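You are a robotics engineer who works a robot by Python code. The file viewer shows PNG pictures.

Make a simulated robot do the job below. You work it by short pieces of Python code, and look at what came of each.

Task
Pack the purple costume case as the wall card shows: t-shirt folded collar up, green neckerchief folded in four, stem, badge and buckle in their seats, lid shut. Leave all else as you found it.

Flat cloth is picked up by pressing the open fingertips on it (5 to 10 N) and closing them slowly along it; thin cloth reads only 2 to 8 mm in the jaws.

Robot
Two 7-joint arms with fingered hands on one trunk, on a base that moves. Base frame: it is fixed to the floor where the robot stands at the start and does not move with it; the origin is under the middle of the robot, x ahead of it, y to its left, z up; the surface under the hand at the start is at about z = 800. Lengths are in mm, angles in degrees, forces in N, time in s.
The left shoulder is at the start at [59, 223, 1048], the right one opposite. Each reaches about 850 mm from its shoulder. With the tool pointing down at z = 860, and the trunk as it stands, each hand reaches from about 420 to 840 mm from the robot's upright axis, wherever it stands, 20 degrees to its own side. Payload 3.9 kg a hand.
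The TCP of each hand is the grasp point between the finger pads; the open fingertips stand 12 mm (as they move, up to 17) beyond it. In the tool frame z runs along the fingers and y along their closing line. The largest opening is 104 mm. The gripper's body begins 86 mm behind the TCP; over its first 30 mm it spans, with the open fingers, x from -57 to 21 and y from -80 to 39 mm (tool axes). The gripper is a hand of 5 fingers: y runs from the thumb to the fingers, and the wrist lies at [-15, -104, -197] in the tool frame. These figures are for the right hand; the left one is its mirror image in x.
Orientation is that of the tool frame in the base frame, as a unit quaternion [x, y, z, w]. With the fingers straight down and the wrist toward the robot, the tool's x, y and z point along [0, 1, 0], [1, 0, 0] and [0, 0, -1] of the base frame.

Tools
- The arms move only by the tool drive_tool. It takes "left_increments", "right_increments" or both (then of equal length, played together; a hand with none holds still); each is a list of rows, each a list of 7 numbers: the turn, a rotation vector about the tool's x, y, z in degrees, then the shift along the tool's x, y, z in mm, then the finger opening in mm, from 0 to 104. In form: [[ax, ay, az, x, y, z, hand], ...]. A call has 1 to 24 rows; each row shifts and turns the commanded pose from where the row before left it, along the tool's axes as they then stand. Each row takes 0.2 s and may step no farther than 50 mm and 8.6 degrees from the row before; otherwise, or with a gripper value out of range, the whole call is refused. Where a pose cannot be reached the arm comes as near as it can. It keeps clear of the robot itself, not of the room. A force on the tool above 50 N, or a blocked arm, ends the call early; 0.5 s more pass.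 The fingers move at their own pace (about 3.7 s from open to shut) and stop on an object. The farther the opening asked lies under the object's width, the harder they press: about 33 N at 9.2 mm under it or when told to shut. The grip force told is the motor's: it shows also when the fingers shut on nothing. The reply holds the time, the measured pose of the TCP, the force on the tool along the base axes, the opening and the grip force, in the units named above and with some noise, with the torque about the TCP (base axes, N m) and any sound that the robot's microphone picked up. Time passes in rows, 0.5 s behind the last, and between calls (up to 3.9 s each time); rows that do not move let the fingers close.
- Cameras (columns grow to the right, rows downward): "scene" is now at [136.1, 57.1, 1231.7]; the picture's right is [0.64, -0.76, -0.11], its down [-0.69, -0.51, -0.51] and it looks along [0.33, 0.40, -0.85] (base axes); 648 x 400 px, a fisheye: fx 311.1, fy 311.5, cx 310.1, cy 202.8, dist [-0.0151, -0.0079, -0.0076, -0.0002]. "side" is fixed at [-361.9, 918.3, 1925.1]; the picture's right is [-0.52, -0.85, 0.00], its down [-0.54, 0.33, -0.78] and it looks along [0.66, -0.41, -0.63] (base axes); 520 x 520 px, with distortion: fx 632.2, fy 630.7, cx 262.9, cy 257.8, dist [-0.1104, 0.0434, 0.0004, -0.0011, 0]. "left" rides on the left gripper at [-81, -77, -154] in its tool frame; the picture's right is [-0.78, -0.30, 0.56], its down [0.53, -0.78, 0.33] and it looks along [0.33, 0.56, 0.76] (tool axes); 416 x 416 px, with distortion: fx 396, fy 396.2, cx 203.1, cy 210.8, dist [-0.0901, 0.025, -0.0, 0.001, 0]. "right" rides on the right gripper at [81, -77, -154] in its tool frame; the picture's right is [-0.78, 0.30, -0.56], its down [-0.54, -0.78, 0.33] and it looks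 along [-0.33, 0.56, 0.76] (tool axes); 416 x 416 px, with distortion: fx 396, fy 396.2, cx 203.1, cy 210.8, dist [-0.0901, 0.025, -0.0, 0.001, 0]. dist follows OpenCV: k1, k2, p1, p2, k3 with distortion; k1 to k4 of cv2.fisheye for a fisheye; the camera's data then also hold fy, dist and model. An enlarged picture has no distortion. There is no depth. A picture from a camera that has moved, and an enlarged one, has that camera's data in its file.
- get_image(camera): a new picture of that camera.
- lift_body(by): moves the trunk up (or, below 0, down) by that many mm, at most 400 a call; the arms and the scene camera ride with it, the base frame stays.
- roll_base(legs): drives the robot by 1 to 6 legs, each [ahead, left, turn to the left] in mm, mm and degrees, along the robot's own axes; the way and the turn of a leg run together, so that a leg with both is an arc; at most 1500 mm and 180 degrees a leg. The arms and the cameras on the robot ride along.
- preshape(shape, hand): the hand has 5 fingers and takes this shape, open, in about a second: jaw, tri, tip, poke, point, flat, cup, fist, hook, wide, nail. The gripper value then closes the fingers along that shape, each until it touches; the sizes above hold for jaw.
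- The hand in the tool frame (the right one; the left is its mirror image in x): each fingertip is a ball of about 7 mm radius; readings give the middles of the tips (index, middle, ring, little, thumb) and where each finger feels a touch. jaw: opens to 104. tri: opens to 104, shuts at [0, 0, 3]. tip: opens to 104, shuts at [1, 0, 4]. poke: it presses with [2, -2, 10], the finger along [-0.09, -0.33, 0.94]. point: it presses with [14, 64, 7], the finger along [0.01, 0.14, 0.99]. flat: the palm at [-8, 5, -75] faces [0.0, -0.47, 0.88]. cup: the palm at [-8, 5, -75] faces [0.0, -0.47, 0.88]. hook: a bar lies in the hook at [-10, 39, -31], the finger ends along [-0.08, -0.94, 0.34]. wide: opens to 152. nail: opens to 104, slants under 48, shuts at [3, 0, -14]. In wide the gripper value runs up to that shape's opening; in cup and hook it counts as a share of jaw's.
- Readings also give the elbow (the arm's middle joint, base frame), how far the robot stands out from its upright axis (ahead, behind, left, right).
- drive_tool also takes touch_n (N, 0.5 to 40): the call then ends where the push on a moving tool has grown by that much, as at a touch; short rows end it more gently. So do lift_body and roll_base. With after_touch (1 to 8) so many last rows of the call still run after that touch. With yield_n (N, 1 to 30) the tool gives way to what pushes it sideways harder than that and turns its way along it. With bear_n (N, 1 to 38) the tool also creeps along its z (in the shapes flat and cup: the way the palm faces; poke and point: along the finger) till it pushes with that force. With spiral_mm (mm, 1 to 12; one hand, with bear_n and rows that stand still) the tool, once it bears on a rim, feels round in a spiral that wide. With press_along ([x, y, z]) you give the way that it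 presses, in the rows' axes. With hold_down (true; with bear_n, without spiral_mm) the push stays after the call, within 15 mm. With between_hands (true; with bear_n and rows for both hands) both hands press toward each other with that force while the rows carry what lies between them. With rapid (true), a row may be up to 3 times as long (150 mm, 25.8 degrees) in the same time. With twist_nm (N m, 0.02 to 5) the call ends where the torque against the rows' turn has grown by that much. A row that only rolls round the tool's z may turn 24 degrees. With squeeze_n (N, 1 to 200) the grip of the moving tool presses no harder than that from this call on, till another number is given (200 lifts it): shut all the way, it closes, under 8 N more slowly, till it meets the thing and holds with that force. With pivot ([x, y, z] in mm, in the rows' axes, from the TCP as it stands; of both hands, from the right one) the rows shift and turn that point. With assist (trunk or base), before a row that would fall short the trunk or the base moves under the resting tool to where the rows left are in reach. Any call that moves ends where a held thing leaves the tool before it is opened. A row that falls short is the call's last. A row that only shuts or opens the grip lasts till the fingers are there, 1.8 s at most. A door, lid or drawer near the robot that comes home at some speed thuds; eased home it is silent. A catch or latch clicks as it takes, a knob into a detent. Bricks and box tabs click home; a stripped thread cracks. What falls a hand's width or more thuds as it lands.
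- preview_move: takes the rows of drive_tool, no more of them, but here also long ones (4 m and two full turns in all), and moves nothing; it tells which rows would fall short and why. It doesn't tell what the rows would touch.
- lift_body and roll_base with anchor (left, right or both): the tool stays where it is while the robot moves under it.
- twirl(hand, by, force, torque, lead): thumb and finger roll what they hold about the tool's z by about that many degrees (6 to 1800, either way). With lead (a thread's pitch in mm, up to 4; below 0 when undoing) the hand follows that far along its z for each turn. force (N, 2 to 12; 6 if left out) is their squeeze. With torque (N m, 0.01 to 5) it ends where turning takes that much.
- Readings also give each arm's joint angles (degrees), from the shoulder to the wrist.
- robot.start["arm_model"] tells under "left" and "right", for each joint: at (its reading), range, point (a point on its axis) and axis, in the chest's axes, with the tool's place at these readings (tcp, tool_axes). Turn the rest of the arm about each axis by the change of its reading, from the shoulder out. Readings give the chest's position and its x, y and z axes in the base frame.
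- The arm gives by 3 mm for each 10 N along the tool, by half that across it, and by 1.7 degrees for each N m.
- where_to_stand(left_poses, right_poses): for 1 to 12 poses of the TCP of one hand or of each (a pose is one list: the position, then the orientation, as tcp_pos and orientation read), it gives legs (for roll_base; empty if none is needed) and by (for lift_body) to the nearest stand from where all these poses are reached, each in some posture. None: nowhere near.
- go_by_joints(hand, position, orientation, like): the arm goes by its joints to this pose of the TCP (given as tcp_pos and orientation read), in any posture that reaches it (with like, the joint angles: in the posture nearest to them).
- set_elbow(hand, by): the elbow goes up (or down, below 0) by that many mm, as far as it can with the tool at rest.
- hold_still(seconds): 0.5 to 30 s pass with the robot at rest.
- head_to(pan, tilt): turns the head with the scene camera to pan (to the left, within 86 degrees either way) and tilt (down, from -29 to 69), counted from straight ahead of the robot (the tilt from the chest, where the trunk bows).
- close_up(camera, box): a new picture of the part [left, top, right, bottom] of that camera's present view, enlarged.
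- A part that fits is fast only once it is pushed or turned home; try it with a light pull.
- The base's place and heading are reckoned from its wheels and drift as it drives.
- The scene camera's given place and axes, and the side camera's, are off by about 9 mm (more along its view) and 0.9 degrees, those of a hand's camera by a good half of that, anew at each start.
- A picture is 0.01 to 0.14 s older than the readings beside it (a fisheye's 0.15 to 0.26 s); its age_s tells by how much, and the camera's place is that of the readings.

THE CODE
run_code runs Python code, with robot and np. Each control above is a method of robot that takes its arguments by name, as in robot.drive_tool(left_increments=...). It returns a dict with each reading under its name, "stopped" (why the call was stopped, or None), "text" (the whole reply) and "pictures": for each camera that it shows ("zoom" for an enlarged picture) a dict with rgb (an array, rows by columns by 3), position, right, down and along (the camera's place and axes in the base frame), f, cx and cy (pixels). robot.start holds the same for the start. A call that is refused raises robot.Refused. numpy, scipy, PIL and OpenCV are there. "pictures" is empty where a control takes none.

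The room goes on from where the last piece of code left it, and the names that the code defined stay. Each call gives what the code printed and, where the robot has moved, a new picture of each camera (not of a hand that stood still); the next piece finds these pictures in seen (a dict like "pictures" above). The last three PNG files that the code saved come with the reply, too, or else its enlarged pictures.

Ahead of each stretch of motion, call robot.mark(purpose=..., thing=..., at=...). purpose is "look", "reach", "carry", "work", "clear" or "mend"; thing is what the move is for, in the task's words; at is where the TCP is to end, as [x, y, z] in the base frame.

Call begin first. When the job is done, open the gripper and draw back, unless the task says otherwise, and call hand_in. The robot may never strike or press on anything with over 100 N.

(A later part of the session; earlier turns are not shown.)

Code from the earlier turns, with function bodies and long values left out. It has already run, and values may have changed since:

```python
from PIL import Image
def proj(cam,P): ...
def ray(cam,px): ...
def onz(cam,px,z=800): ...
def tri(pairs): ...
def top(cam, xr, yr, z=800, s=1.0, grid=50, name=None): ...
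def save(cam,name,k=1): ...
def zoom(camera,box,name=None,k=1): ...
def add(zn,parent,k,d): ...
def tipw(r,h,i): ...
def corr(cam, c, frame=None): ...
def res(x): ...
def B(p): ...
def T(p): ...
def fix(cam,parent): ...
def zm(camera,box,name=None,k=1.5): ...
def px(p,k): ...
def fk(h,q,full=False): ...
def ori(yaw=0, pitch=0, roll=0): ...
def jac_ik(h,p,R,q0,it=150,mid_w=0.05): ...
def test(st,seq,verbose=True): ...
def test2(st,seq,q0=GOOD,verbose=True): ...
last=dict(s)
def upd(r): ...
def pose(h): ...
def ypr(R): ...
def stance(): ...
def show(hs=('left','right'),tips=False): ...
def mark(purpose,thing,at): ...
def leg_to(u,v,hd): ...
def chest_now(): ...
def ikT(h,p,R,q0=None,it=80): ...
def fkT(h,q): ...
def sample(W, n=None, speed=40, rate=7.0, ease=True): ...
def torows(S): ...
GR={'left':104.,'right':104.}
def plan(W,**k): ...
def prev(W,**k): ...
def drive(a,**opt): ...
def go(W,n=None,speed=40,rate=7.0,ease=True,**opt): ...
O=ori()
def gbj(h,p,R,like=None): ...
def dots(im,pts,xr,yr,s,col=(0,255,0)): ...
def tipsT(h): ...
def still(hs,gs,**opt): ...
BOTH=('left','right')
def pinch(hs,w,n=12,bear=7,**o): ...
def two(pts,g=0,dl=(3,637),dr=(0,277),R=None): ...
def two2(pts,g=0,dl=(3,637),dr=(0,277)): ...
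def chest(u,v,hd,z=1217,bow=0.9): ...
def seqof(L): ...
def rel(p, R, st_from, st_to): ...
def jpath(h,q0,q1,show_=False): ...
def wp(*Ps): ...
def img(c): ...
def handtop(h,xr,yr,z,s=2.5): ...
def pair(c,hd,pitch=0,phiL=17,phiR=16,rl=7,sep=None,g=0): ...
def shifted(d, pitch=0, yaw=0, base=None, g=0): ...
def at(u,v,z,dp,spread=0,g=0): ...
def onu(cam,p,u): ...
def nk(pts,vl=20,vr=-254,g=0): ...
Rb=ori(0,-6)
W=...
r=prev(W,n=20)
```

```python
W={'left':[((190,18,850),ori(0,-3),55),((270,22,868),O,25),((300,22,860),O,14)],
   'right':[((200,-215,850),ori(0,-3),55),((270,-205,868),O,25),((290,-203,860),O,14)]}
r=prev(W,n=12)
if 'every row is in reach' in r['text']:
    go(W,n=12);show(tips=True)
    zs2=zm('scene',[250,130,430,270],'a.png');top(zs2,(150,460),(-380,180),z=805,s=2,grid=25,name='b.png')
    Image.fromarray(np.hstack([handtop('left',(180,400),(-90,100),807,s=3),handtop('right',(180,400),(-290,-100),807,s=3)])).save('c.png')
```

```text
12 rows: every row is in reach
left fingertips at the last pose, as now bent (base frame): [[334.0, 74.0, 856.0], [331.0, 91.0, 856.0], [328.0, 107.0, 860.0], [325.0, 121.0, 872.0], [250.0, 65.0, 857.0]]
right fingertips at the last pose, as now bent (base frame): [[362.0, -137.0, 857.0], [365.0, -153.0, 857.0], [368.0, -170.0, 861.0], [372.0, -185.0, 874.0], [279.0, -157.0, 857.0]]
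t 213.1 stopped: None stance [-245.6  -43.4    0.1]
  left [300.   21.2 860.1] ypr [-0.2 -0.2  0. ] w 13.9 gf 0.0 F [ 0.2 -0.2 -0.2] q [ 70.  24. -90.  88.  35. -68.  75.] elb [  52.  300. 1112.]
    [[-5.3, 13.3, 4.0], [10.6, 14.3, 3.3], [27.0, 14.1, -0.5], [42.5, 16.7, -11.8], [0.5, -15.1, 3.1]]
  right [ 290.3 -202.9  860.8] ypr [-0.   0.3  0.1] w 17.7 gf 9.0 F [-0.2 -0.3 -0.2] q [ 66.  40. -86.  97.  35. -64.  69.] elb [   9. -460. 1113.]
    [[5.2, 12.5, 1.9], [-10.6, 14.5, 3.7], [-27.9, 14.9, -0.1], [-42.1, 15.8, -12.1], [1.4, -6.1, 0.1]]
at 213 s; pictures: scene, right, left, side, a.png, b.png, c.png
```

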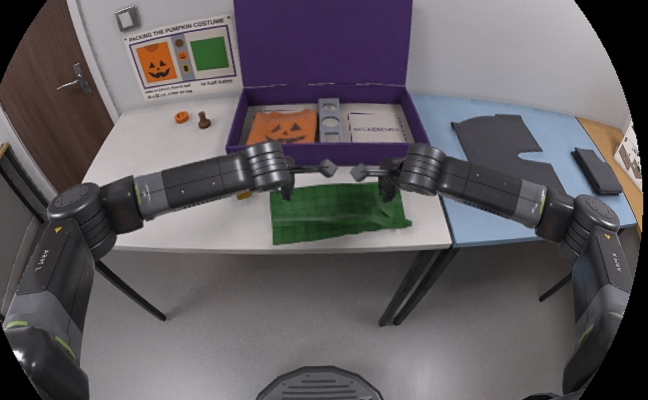

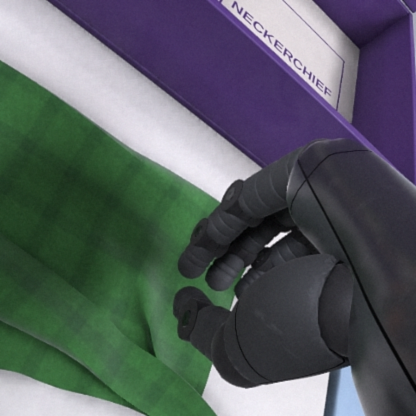

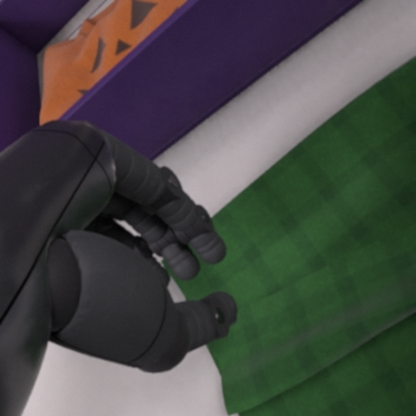

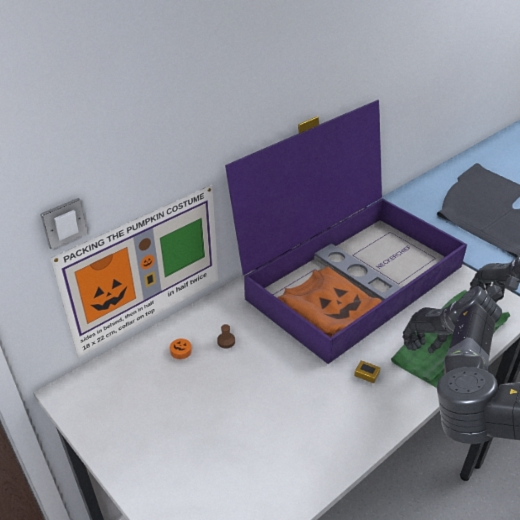

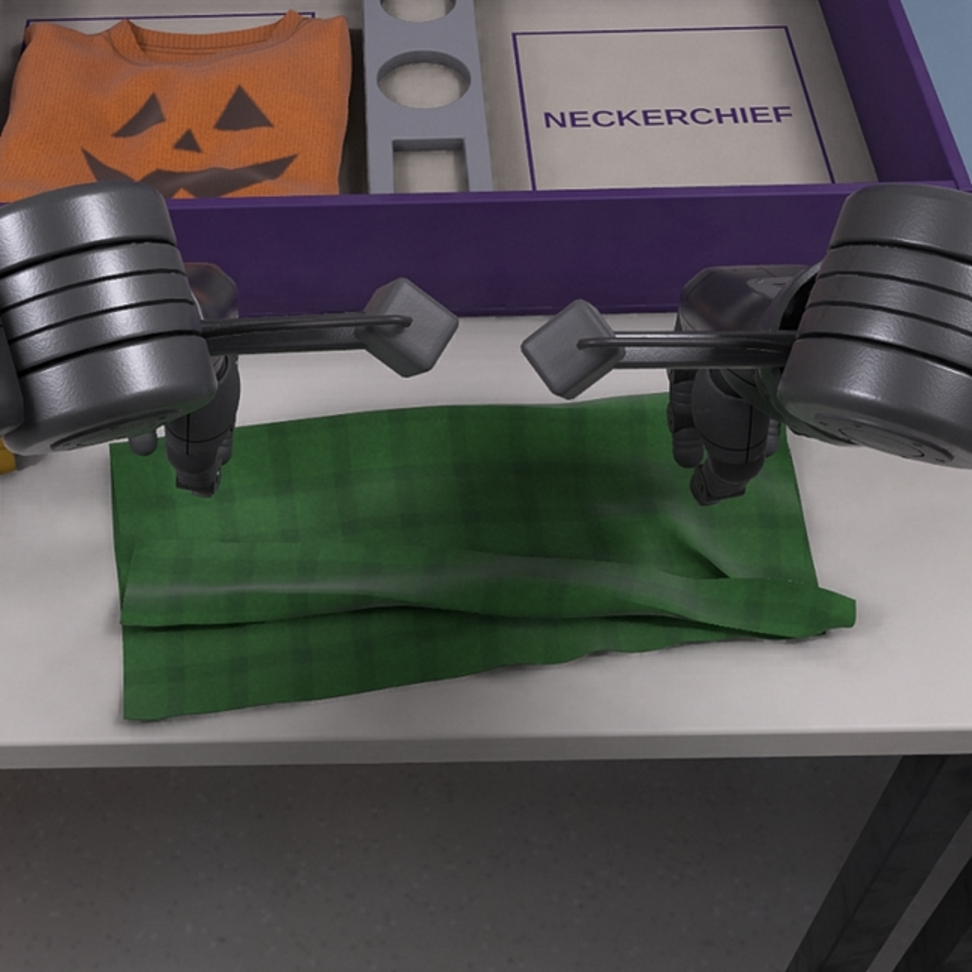

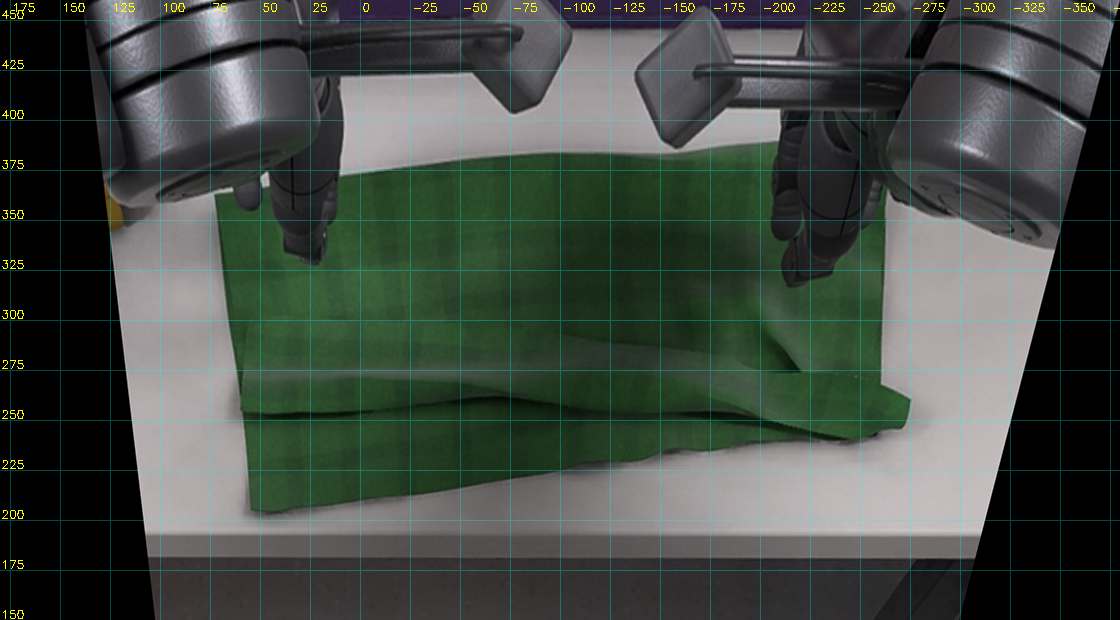

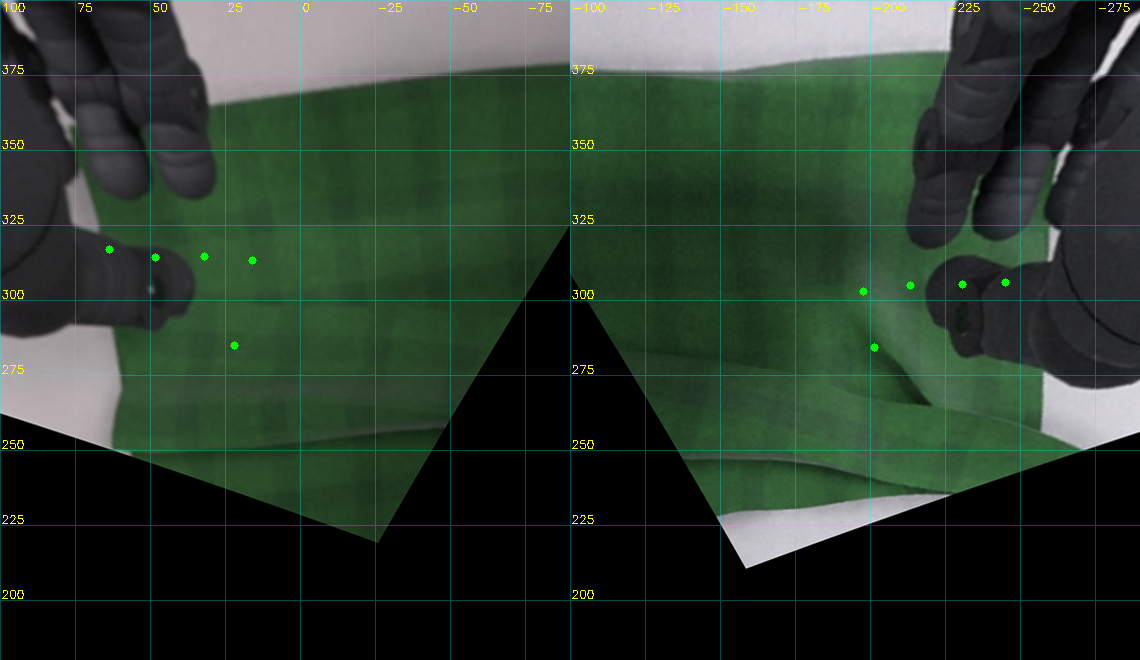

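```python
mark('mend','green neckerchief',(250,-197,814))
go({'left':[((302,24,821),O,14)],'right':[((276,-197,821),O,14)]},n=6);show(tips=True)
n=18
def spreadrows(w0,w1):
    ws=np.linspace(w0,w1,n+1);return [[0,0,0,0,0,0,float(w0)]]*5+[[0,0,0,0,float(-(b-a)/2),0,float(b)] for a,b in zip(ws[:-1],ws[1:])]
drive({'left_increments':spreadrows(14,102),'right_increments':spreadrows(14,68)},bear_n=4);show(tips=True)
zs2=zm('scene',[250,130,430,270],'a.png');zm('left',[116,116,416,416],'b.png',2);zm('right',[0,116,300,416],'c.png',2);
```

```text
t 214.7 stopped: None stance [-245.6  -43.4    0.1]
  left [301.7  23.6 820.9] ypr [-0.1 -0.2  0. ] w 13.7 gf 0.1 F [ 0.1 -0.1 -0.4] q [ 67.  23. -92.  84.  32. -64.  76.] elb [  48.  293. 1095.]
    [[-5.3, 13.3, 4.0], [10.6, 14.3, 3.3], [27.0, 14.1, -0.5], [42.5, 16.7, -11.8], [0.5, -15.1, 3.1]]
  right [ 276.1 -197.2  821. ] ypr [-0.1  0.2 -0.4] w 14.2 gf 0.1 F [-0.4 -0.3  0.5] q [ 63.  39. -88.  96.  30. -62.  73.] elb [   6. -454. 1095.]
    [[5.5, 14.1, 4.1], [-11.1, 14.3, 4.2], [-27.9, 14.9, -0.1], [-42.1, 15.8, -12.1], [0.0, -13.1, 2.8]]
t 219.9 stopped: None stance [-245.6  -43.4    0.1]
  left [259.   23.7 811. ] ypr [-0.2  0.3 -0. ] w 97.6 gf 0.0 F [1. 0. 2.] q [ 64.  26. -92.  93.  27. -68.  81.] elb [  34.  309. 1082.]
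    [[-5.9, 57.1, 2.6], [10.7, 62.8, 3.1], [27.9, 59.2, 1.0], [43.2, 52.7, -17.2], [-0.3, -59.8, 0.5]]
  right [ 249.7 -196.1  812.8] ypr [-0.2 -0.  -0.2] w 67.2 gf 11.3 F [-0.9 -0.7  5.5] q [ 60.  40. -88. 100.  27. -64.  76.] elb [  -5. -462. 1088.]
    [[5.5, 38.4, 3.8], [-10.9, 43.0, 3.4], [-27.8, 37.9, -0.8], [-41.6, 36.3, -11.4], [-0.1, -42.0, 2.6]]
at 221 s; pictures: scene, right, left, side, a.png, b.png, c.png
```

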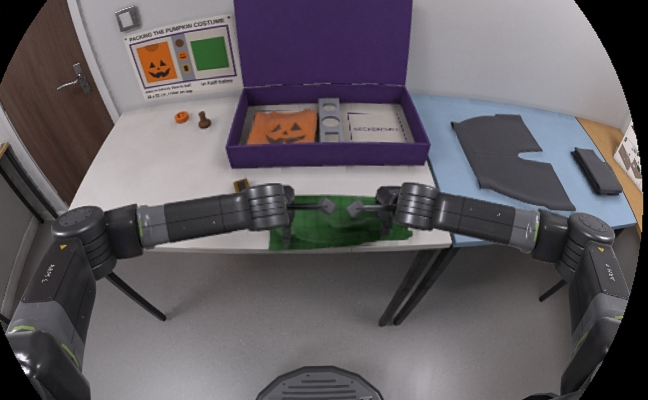

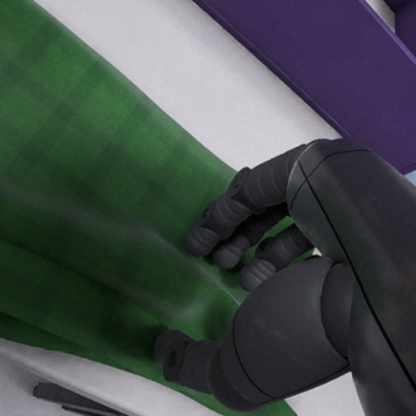

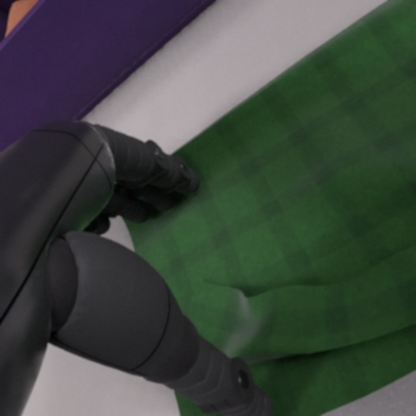

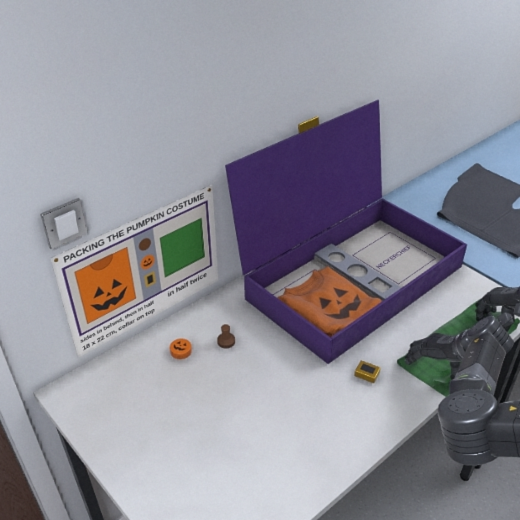

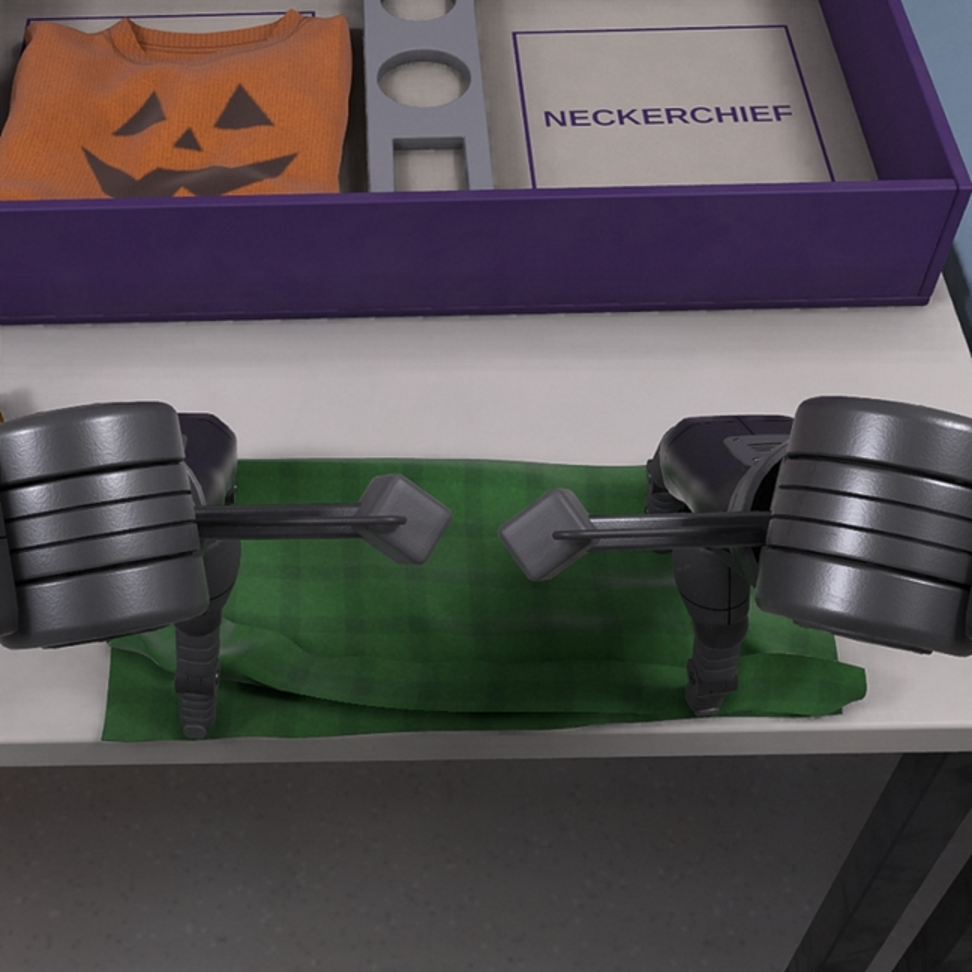

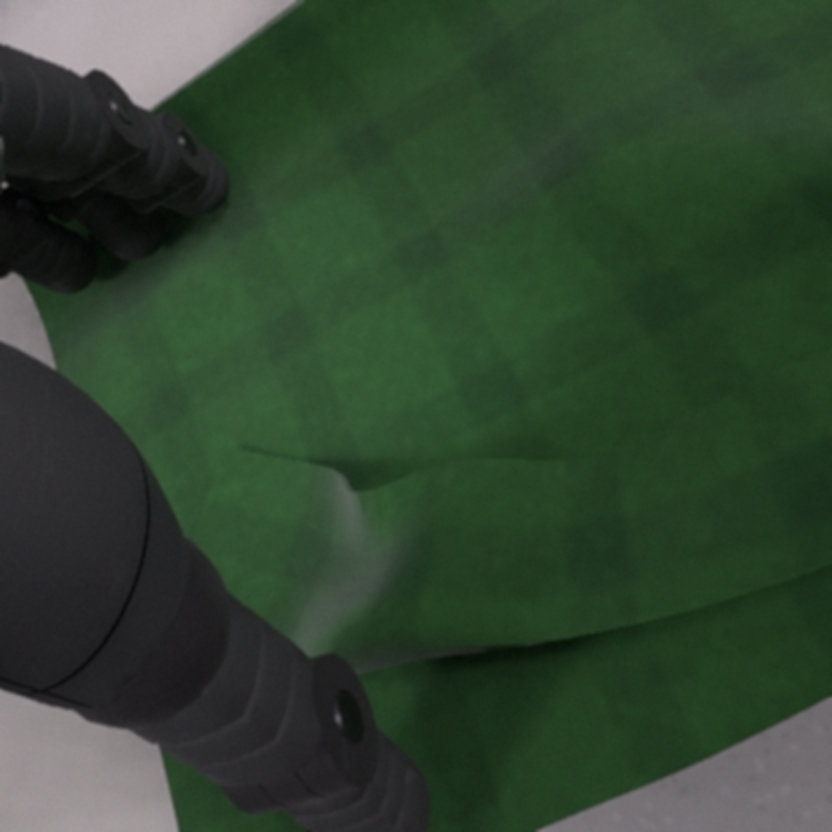

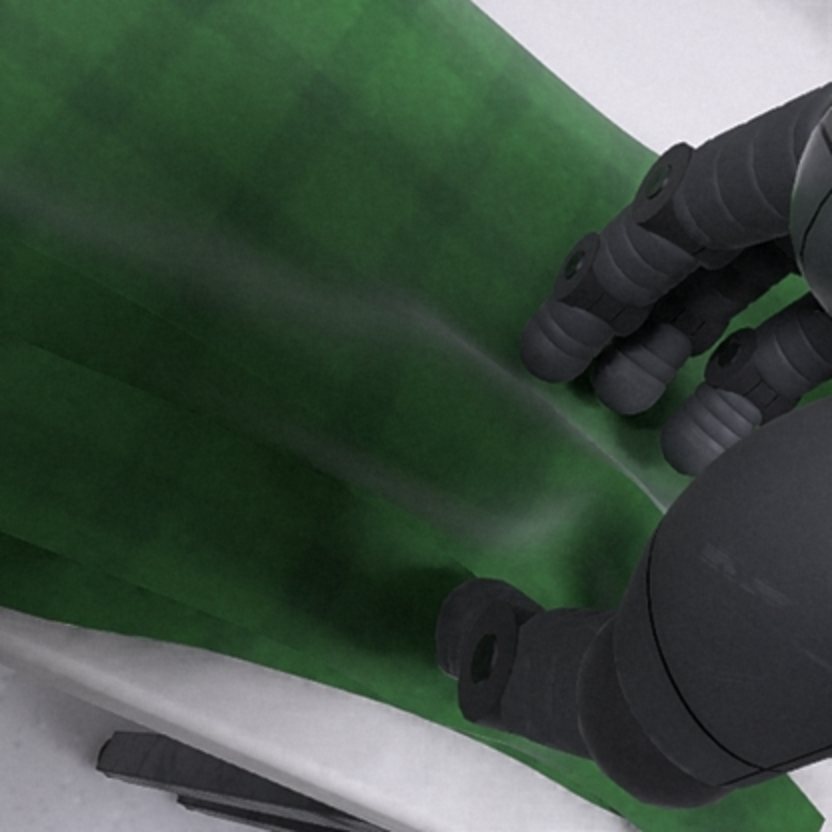

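```python
import inspect
show(BOTH,True)
print(stance(), GR)
print(last.keys())
```

```text
t 219.9 stopped: None stance [-245.6  -43.4    0.1]
  left [259.   23.7 811. ] ypr [-0.2  0.3 -0. ] w 97.6 gf 0.0 F [1. 0. 2.] q [ 64.  26. -92.  93.  27. -68.  81.] elb [  34.  309. 1082.]
    [[-5.9, 57.1, 2.6], [10.7, 62.8, 3.1], [27.9, 59.2, 1.0], [43.2, 52.7, -17.2], [-0.3, -59.8, 0.5]]
  right [ 249.7 -196.1  812.8] ypr [-0.2 -0.  -0.2] w 67.2 gf 11.3 F [-0.9 -0.7  5.5] q [ 60.  40. -88. 100.  27. -64.  76.] elb [  -5. -462. 1088.]
    [[5.5, 38.4, 3.8], [-10.9, 43.0, 3.4], [-27.8, 37.9, -0.8], [-41.6, 36.3, -11.4], [-0.1, -42.0, 2.6]]
[-245.6  -43.4    0.1] {'left': 102.0, 'right': 68.0}
dict_keys(['stopped', 'text', 'time_s', 'left_tcp_pos', 'left_orientation', 'left_contact_force', 'left_ft_torque', 'left_grip_width', 'left_gripper_force', 'left_shape', 'left_fingertips', 'left_joint angles', 'left_elbow', 'right_tcp_pos', 'right_orientation', 'right_contact_force', 'right_ft_torque', 'right_grip_width', 'right_gripper_force', 'right_shape', 'right_fingertips', 'right_joint angles', 'right_elbow', 'trunk travel left (down, up)', 'robot x, y, heading', 'stands out', 'chest position', 'chest axes', 'head pan, tilt', 'pictures', 'arm_model', "right joints allow a turn about the tool's z of", "left joints allow a turn about the tool's z of", 'left_mean force', 'right_mean force', 'right_touch', 'stopped in row 15 (left hand)'])
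at 221 s; pictures: none, as the robot has not moved
```

```python
pl,Rl=pose('left'); pr,Rr=pose('right')
mark('clear','green neckerchief',[pl[0],pl[1],900])
W={'left':[(pl+[0,0,40],O,102),(pl+[-10,30,110],O,80)],'right':[(pr+[0,0,40],O,68),(pr+[-10,-30,110],O,68)]}
go(W)
show(BOTH)
```

```text
t 222.7 stopped: None stance [-245.6  -43.4    0.1]
  left [249.3  53.8 919. ] ypr [-0.  -0.2  0. ] w 77.5 gf 0.1 F [ 0.3 -0.2 -0.3] q [ 73.  35. -87. 107.  38. -78.  77.] elb [  32.  351. 1135.]
  right [ 239.1 -227.1  921. ] ypr [-0.2  0.1 -0.2] w 68.2 gf 0.0 F [-0.1 -0.1  0.2] q [ 70.  50. -83. 114.  39. -72.  70.] elb [ -18. -501. 1142.]
at 223 s; pictures: scene, right, left, side
```

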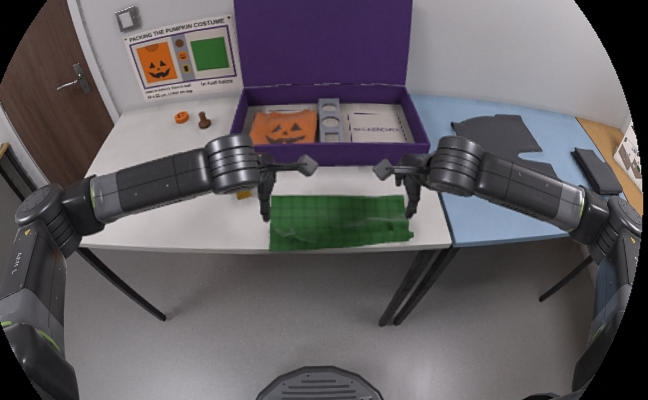

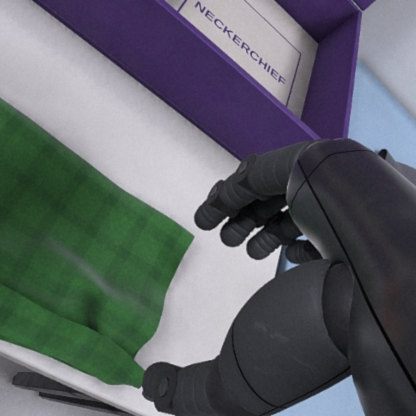

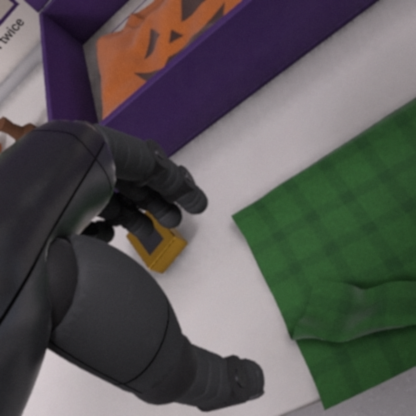

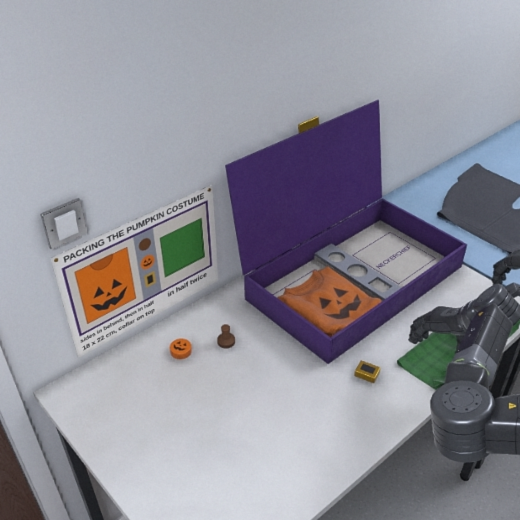

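```python
c=zm('scene',[250,170,440,270],'a.png',k=1.5)
t=top(c,(150,400),(-320,120),z=803,s=2.4,grid=50,name='b.png')
cl=zm('left',[216,130,416,416],'c.png')
```

```text
at 223 s; pictures: a.png, b.png, c.png
```

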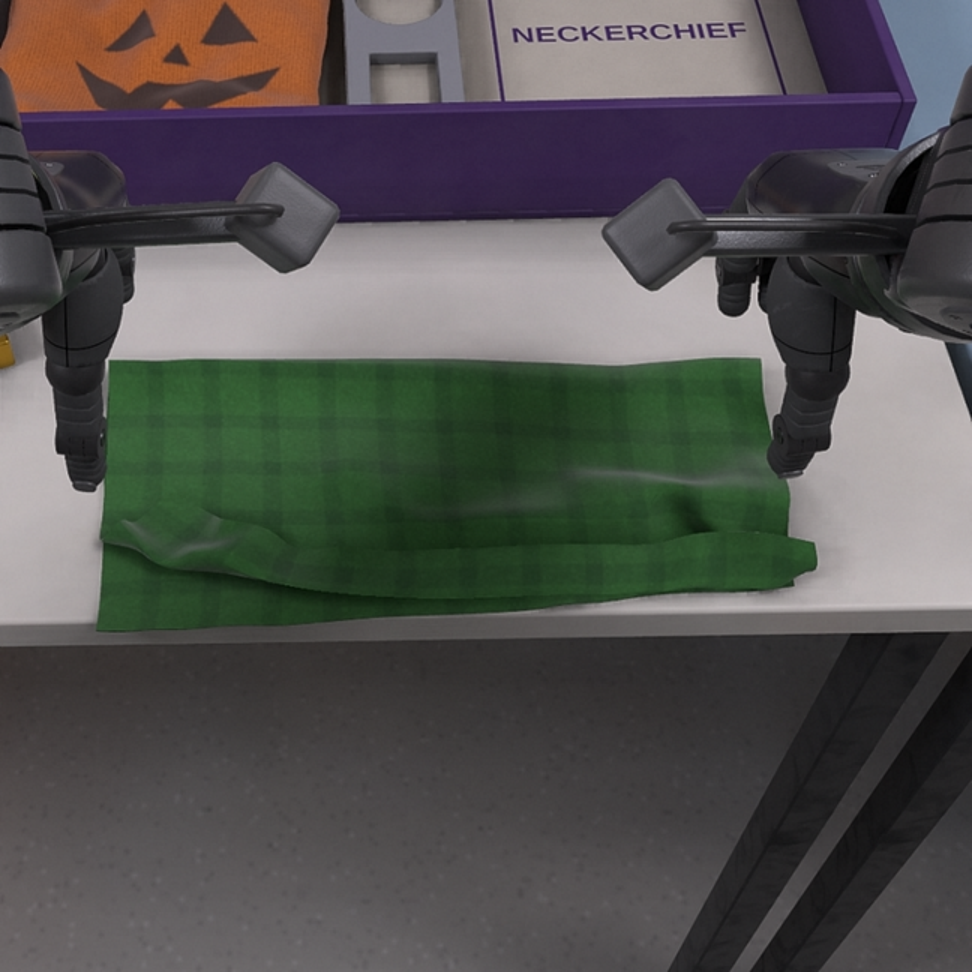

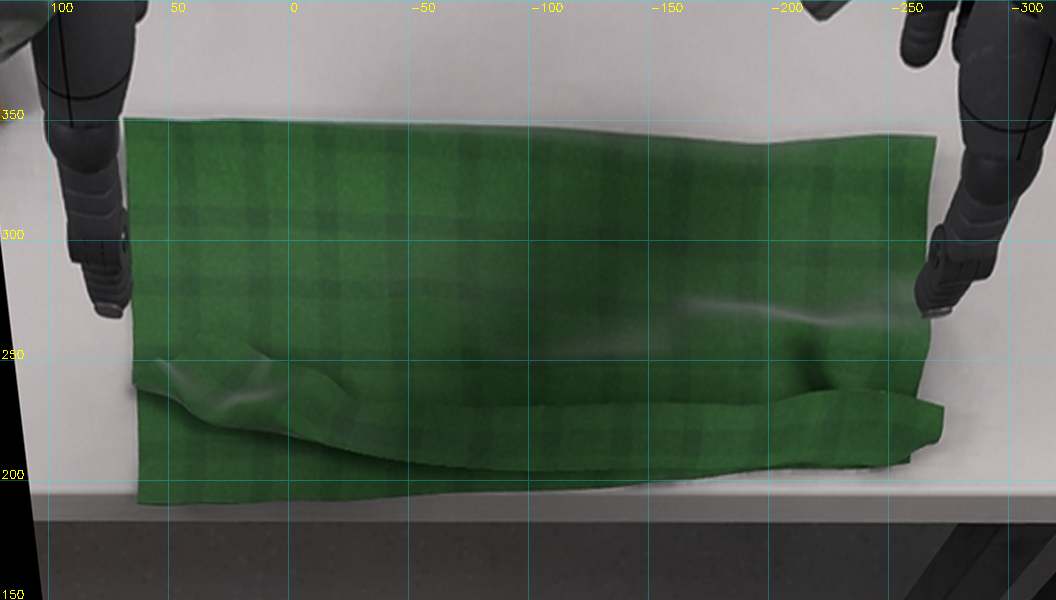

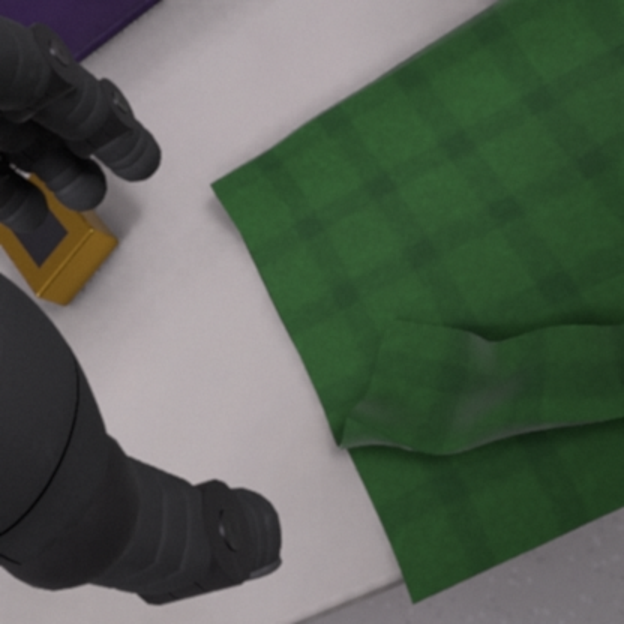

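```python
cr=zm('right',[0,150,266,416],'a.png')
def drag_plan(d,wl=38,wr=62,uL=307,uR=295,vL=25,vR=-195,z=813):
    return {'left':(np.array([uL-d,vL,z]),O,wl),'right':(np.array([uR-d,vR,z]),O,wr)}
P0=drag_plan(0,z=818); P1=drag_plan(115)
W={h:[P0[h],P1[h]] for h in BOTH}
print(prev(W)['text'])
```

```text
8 rows: every row is in reach
left fingertips at the last pose, as now bent (base frame): [[228.0, 59.0, 809.0], [228.0, 76.0, 809.0], [227.0, 93.0, 813.0], [224.0, 108.0, 828.0], [140.0, 49.0, 810.0]]
right fingertips at the last pose, as now bent (base frame): [[251.0, -148.0, 809.0], [254.0, -165.0, 809.0], [256.0, -180.0, 813.0], [261.0, -196.0, 826.0], [170.0, -168.0, 810.0]]
every row is in reach
left fingertips at the last pose, as now bent (base frame): [[228.0, 59.0, 809.0], [228.0, 76.0, 809.0], [227.0, 93.0, 813.0], [224.0, 108.0, 828.0], [140.0, 49.0, 810.0]]
right fingertips at the last pose, as now bent (base frame): [[251.0, -148.0, 809.0], [254.0, -165.0, 809.0], [256.0, -180.0, 813.0], [261.0, -196.0, 826.0], [170.0, -168.0, 810.0]]
at 223 s; pictures: scene, side, a.png
```

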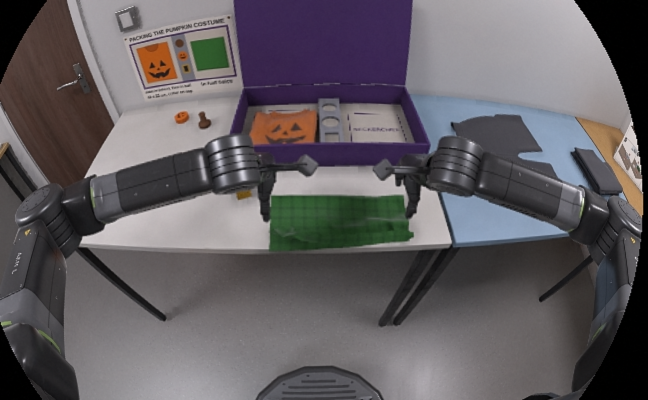

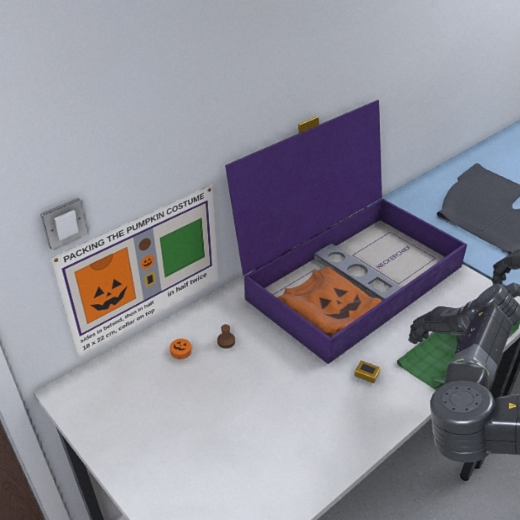

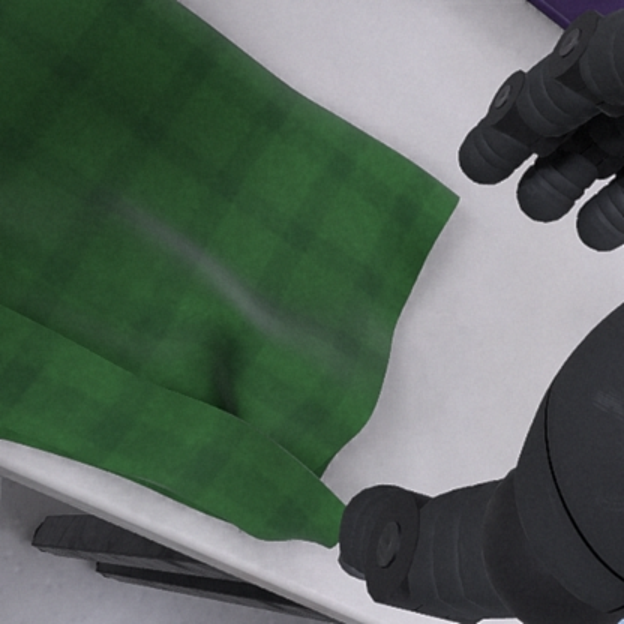

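```python
kw=dict(wl=38,wr=58,uL=307,uR=287,vL=25,vR=-195)
P0=drag_plan(0,z=817,**kw); Pa=drag_plan(0,z=850,**kw)
mark('mend','green neckerchief',P0['left'][0])
go({h:[Pa[h],P0[h]] for h in BOTH},speed=25)
show(BOTH)
r=still(BOTH,[None]*0+[[38,58]]*0 or None,bear_n=5) if False else None
rows={'left':[[0,0,0,0,0,0,38]]*3,'right':[[0,0,0,0,0,0,58]]*3}
drive(rows,bear_n=5)
show(BOTH,True)
```

```text
t 224.7 stopped: None stance [-245.6  -43.4    0.1]
  left [306.6  25.1 816.9] ypr [ 0.3 -0.2  0. ] w 37.6 gf 0.0 F [-0.2 -0.3 -0.3] q [ 65.  23. -90.  82.  31. -63.  75.] elb [  45.  290. 1088.]
  right [ 286.8 -194.7  817.2] ypr [ 0.4 -0.1  0.2] w 58.5 gf 0.0 F [-0.1  0.   0. ] q [ 62.  37. -86.  93.  31. -60.  70.] elb [   7. -448. 1091.]
Traceback (most recent call last):
  File "code81", line 8, in <module>
    drive(rows,bear_n=5)
    ~~~~~^^^^^^^^^^^^^^^
  File "code18", line 35, in drive
    r=upd(robot.drive_tool(**{k:v[i:i+per] for k,v in a.items()},**opt))
          ~~~~~~~~~~~~~~~~^^^^^^^^^^^^^^^^^^^^^^^^^^^^^^^^^^^^^^^^^^^^^
Refused: give rows for one hand, or as many for the one as for the other
at 225 s; pictures: scene, right, left, side
```

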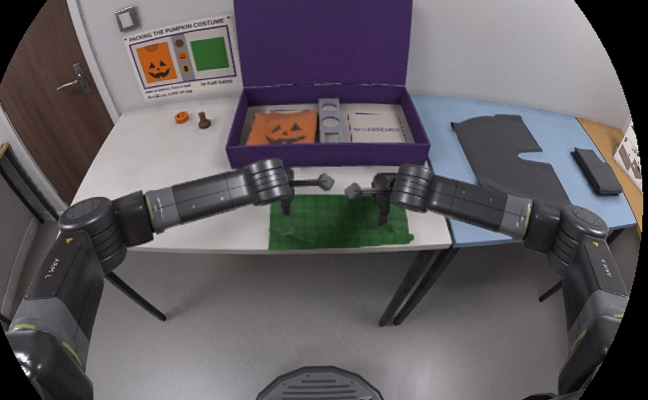

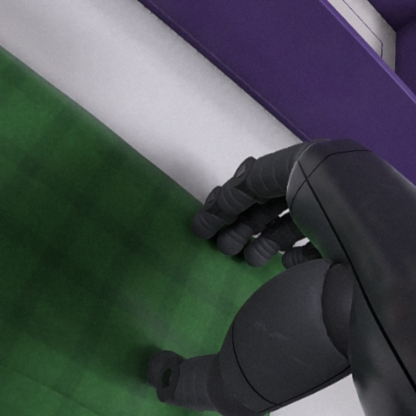

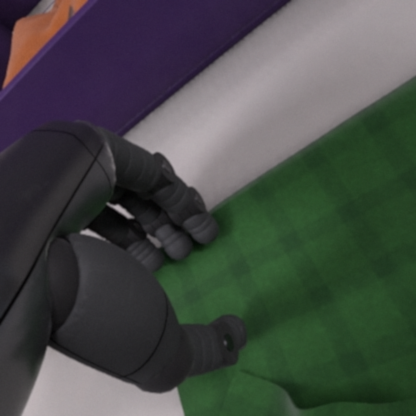

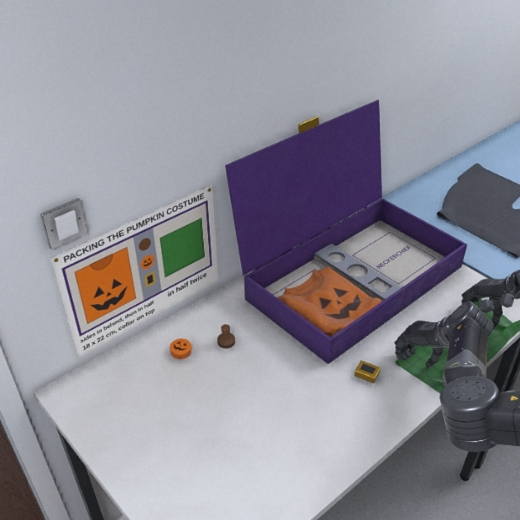

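```python
mark('mend','green neckerchief',[199,25,813])
def rows2(dys,wl=38,wr=58):
    return {'left_increments':[[0,0,0,0,d,0,wl] for d in dys],'right_increments':[[0,0,0,0,d,0,wr] for d in dys]}
drive(rows2([0,0,0,0,-3,-6,-8,-9,-9,-9,-8,-6]),bear_n=5,hold_down=True)
show(BOTH,True); print(last['text'][:600])
```

```text
t 227.7 stopped: None stance [-245.6  -43.4    0.1]
  left [250.1  25.1 812.5] ypr [ 0.4  0.1 -0.1] w 37.6 gf 0.0 F [ 1.4 -0.5  4.3] q [ 62.  27. -90.  95.  25. -70.  81.] elb [  28.  313. 1075.]
    [[-5.9, 24.3, 4.0], [11.1, 25.7, 2.9], [27.9, 26.1, -0.1], [42.8, 29.6, -11.6], [-0.2, -25.9, 3.1]]
  right [ 230.2 -194.1  813. ] ypr [0.4 0.5 0.1] w 58.3 gf 0.0 F [ 1.3 -0.5  5.7] q [ 57.  42. -86. 105.  24. -65.  77.] elb [ -17. -469. 1080.]
    [[6.0, 35.9, 3.7], [-11.8, 35.5, 4.3], [-26.5, 37.1, 0.2], [-41.5, 39.5, -12.0], [0.9, -37.4, 3.0]]
time_s: 227.7
left_tcp_pos: [241.9, 68.1, 812.5]
left_orientation: [0.64, 0.768, 0.0, 0.001]
left_contact_force: [1.5, -0.2, 4.3]
left_still pressing with: 5
left_ft_torque: [0.02, 0.12, 0.03]
left_grip_width: 37.6
left_gripper_force: 0.0
left_shape: jaw
left_fingertips: [[-5.9, 24.3, 4.0], [11.1, 25.7, 2.9], [27.9, 26.1, -0.1], [42.8, 29.6, -11.6], [-0.2, -25.9, 3.1]]
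left_joint angles: [61.6, 27.1, -90.0, 95.0, 25.4, -69.9, 81.0]
left_elbow: [-27.0, 313.0, 1075.0]
right_tcp_pos: [260.4, -151.2, 813.0]
right_orientation: [0.64, 0.768, 0.004, 0.002]
right_contact_force: [1.4, -0.3, 5.7]
right_
at 228 s; pictures: scene, right, left, side
```

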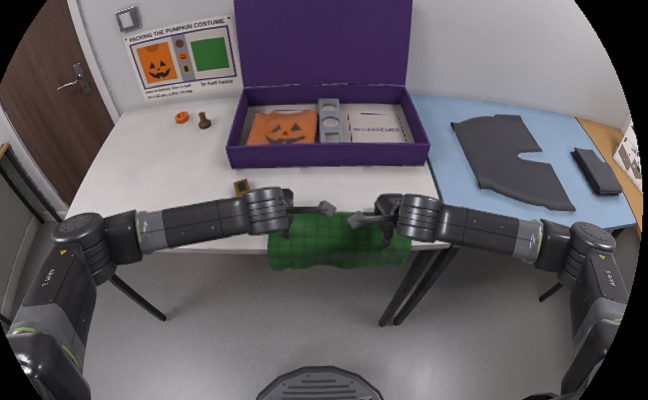

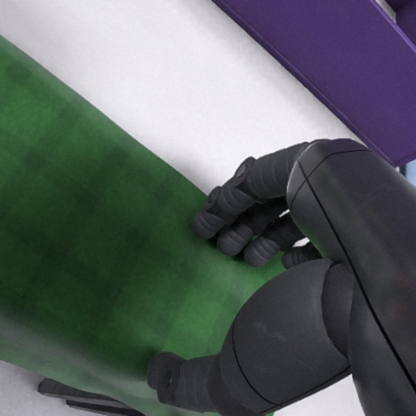

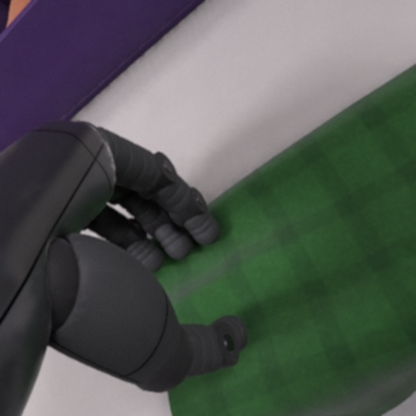

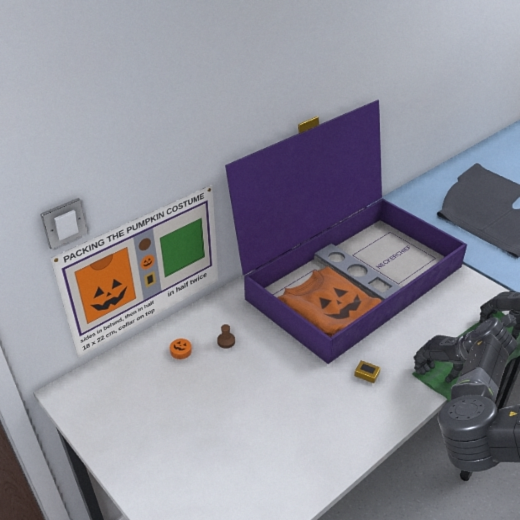

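```python
c=zm('scene',[255,190,425,290],'a.png',k=1.5)
```

```text
at 231 s; pictures: a.png
```

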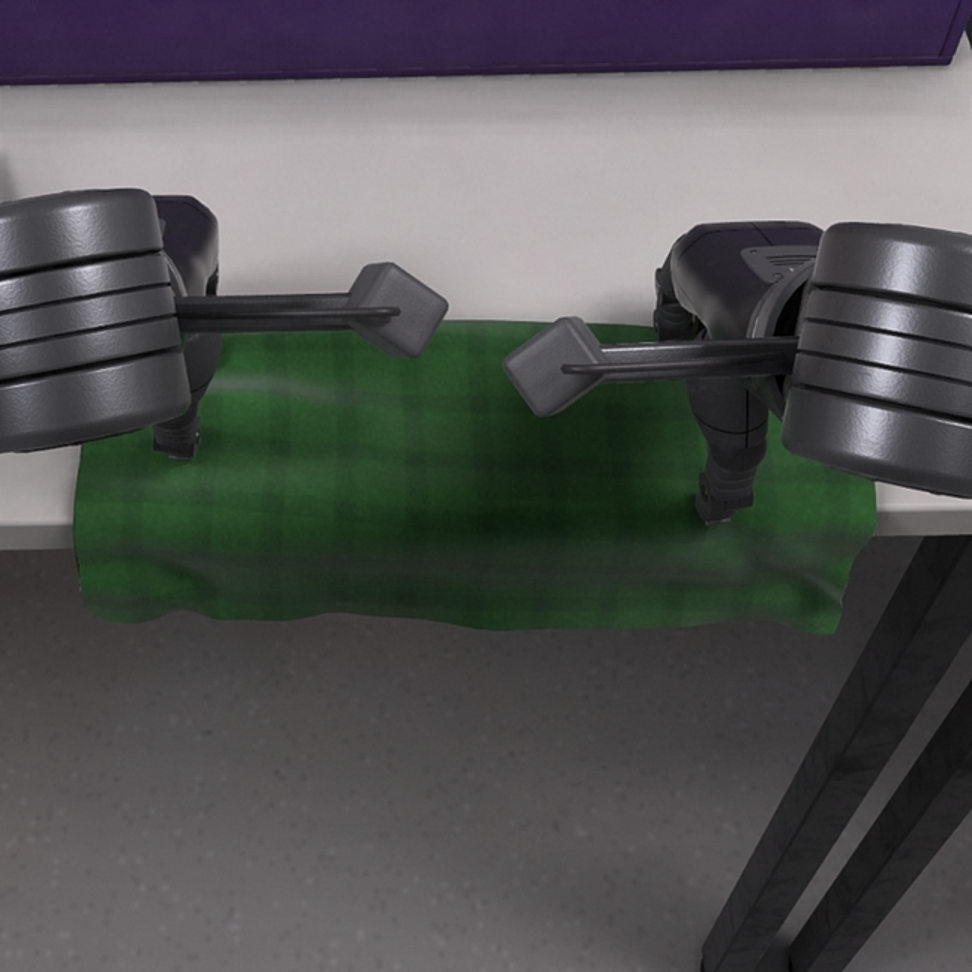

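```python
print(pair(np.array([300,-100,820.]),0))
def opp(uc,v,z,tilt=0,sep=118,g=0):
    # left hand near, right hand far; tilt>0: fingertips trail toward -v
    return {'left':(np.array([uc-sep/2,v,z]),ori(-90,tilt),g),'right':(np.array([uc+sep/2,v,z]),ori(90,-tilt),g)}
P=opp(300,-100,813,25)
for h in BOTH: print(h,np.round(P[h][1].as_matrix() if hasattr(P[h][1],'as_matrix') else P[h][1],2))
print(last['chest position'],last['chest axes'],last['trunk travel left (down, up)'],last['stands out'])
for st in [(-245,-43,0),(-150,-90,0),(-80,-90,0)]:
    print(st); print(test2(st,[opp(300,-100,813),opp(300,-100,1020)]))
```

```text
{'left': (array([300., -36., 820.]), Rotation.from_matrix(array([[ 0.3,  1. , -0. ],
                            [ 0.9, -0.3, -0.1],
                            [-0.1,  0. , -1. ]])), 0), 'right': (array([ 300., -164.,  820.]), Rotation.from_matrix(array([[-0.3,  1. , -0. ],
                            [ 1. ,  0.3,  0.1],
                            [ 0.1,  0. , -1. ]])), 0)}
left [[ 1.   0.   0. ]
 [ 0.  -0.9 -0.4]
 [ 0.   0.4 -0.9]]
right [[-1.   0.  -0. ]
 [ 0.   0.9 -0.4]
 [ 0.  -0.4 -0.9]]
[-260.7, -90.0, 1221.0] [[0.984, 0.1776, -0.0135], [-0.1776, 0.9841, 0.0004], [0.0133, 0.002, 0.9999]] [-335.0, 57.0] [560.0, 340.0, 420.0, 490.0]
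(-245, -43, 0)
Traceback (most recent call last):
  File "code84", line 9, in <module>
    print(st); print(test2(st,[opp(300,-100,813),opp(300,-100,1020)]))
                     ~~~~~^^^^^^^^^^^^^^^^^^^^^^^^^^^^^^^^^^^^^^^^^^^
  File "code13", line 6, in test2
    q=q0[h];res_[h]=[]
      ~~^^^
TypeError: unhashable type: 'dict'
at 231 s; pictures: none, as the robot has not moved
```

```python
for st in [(-245,-43,0),(-150,-90,0),(-80,-90,0)]:
    print(st); test2(st,wp(opp(300,-100,813),opp(300,-100,1020)))
for st in [(40,-90,0),(50,-120,10),(55,-130,0)]:
    print(st); test2(st,wp(opp(591,-315,1080),opp(591,-315,975),opp(591,-240,900,15),opp(591,-175,830,25)))
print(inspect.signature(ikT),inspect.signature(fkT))
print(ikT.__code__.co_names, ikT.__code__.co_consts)
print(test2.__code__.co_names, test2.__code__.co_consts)
```

```text
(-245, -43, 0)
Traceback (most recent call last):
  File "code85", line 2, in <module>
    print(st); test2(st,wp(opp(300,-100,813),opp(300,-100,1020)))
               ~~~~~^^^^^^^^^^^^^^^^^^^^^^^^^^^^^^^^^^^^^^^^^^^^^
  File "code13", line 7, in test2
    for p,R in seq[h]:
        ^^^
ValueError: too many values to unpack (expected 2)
at 231 s; pictures: none, as the robot has not moved
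```

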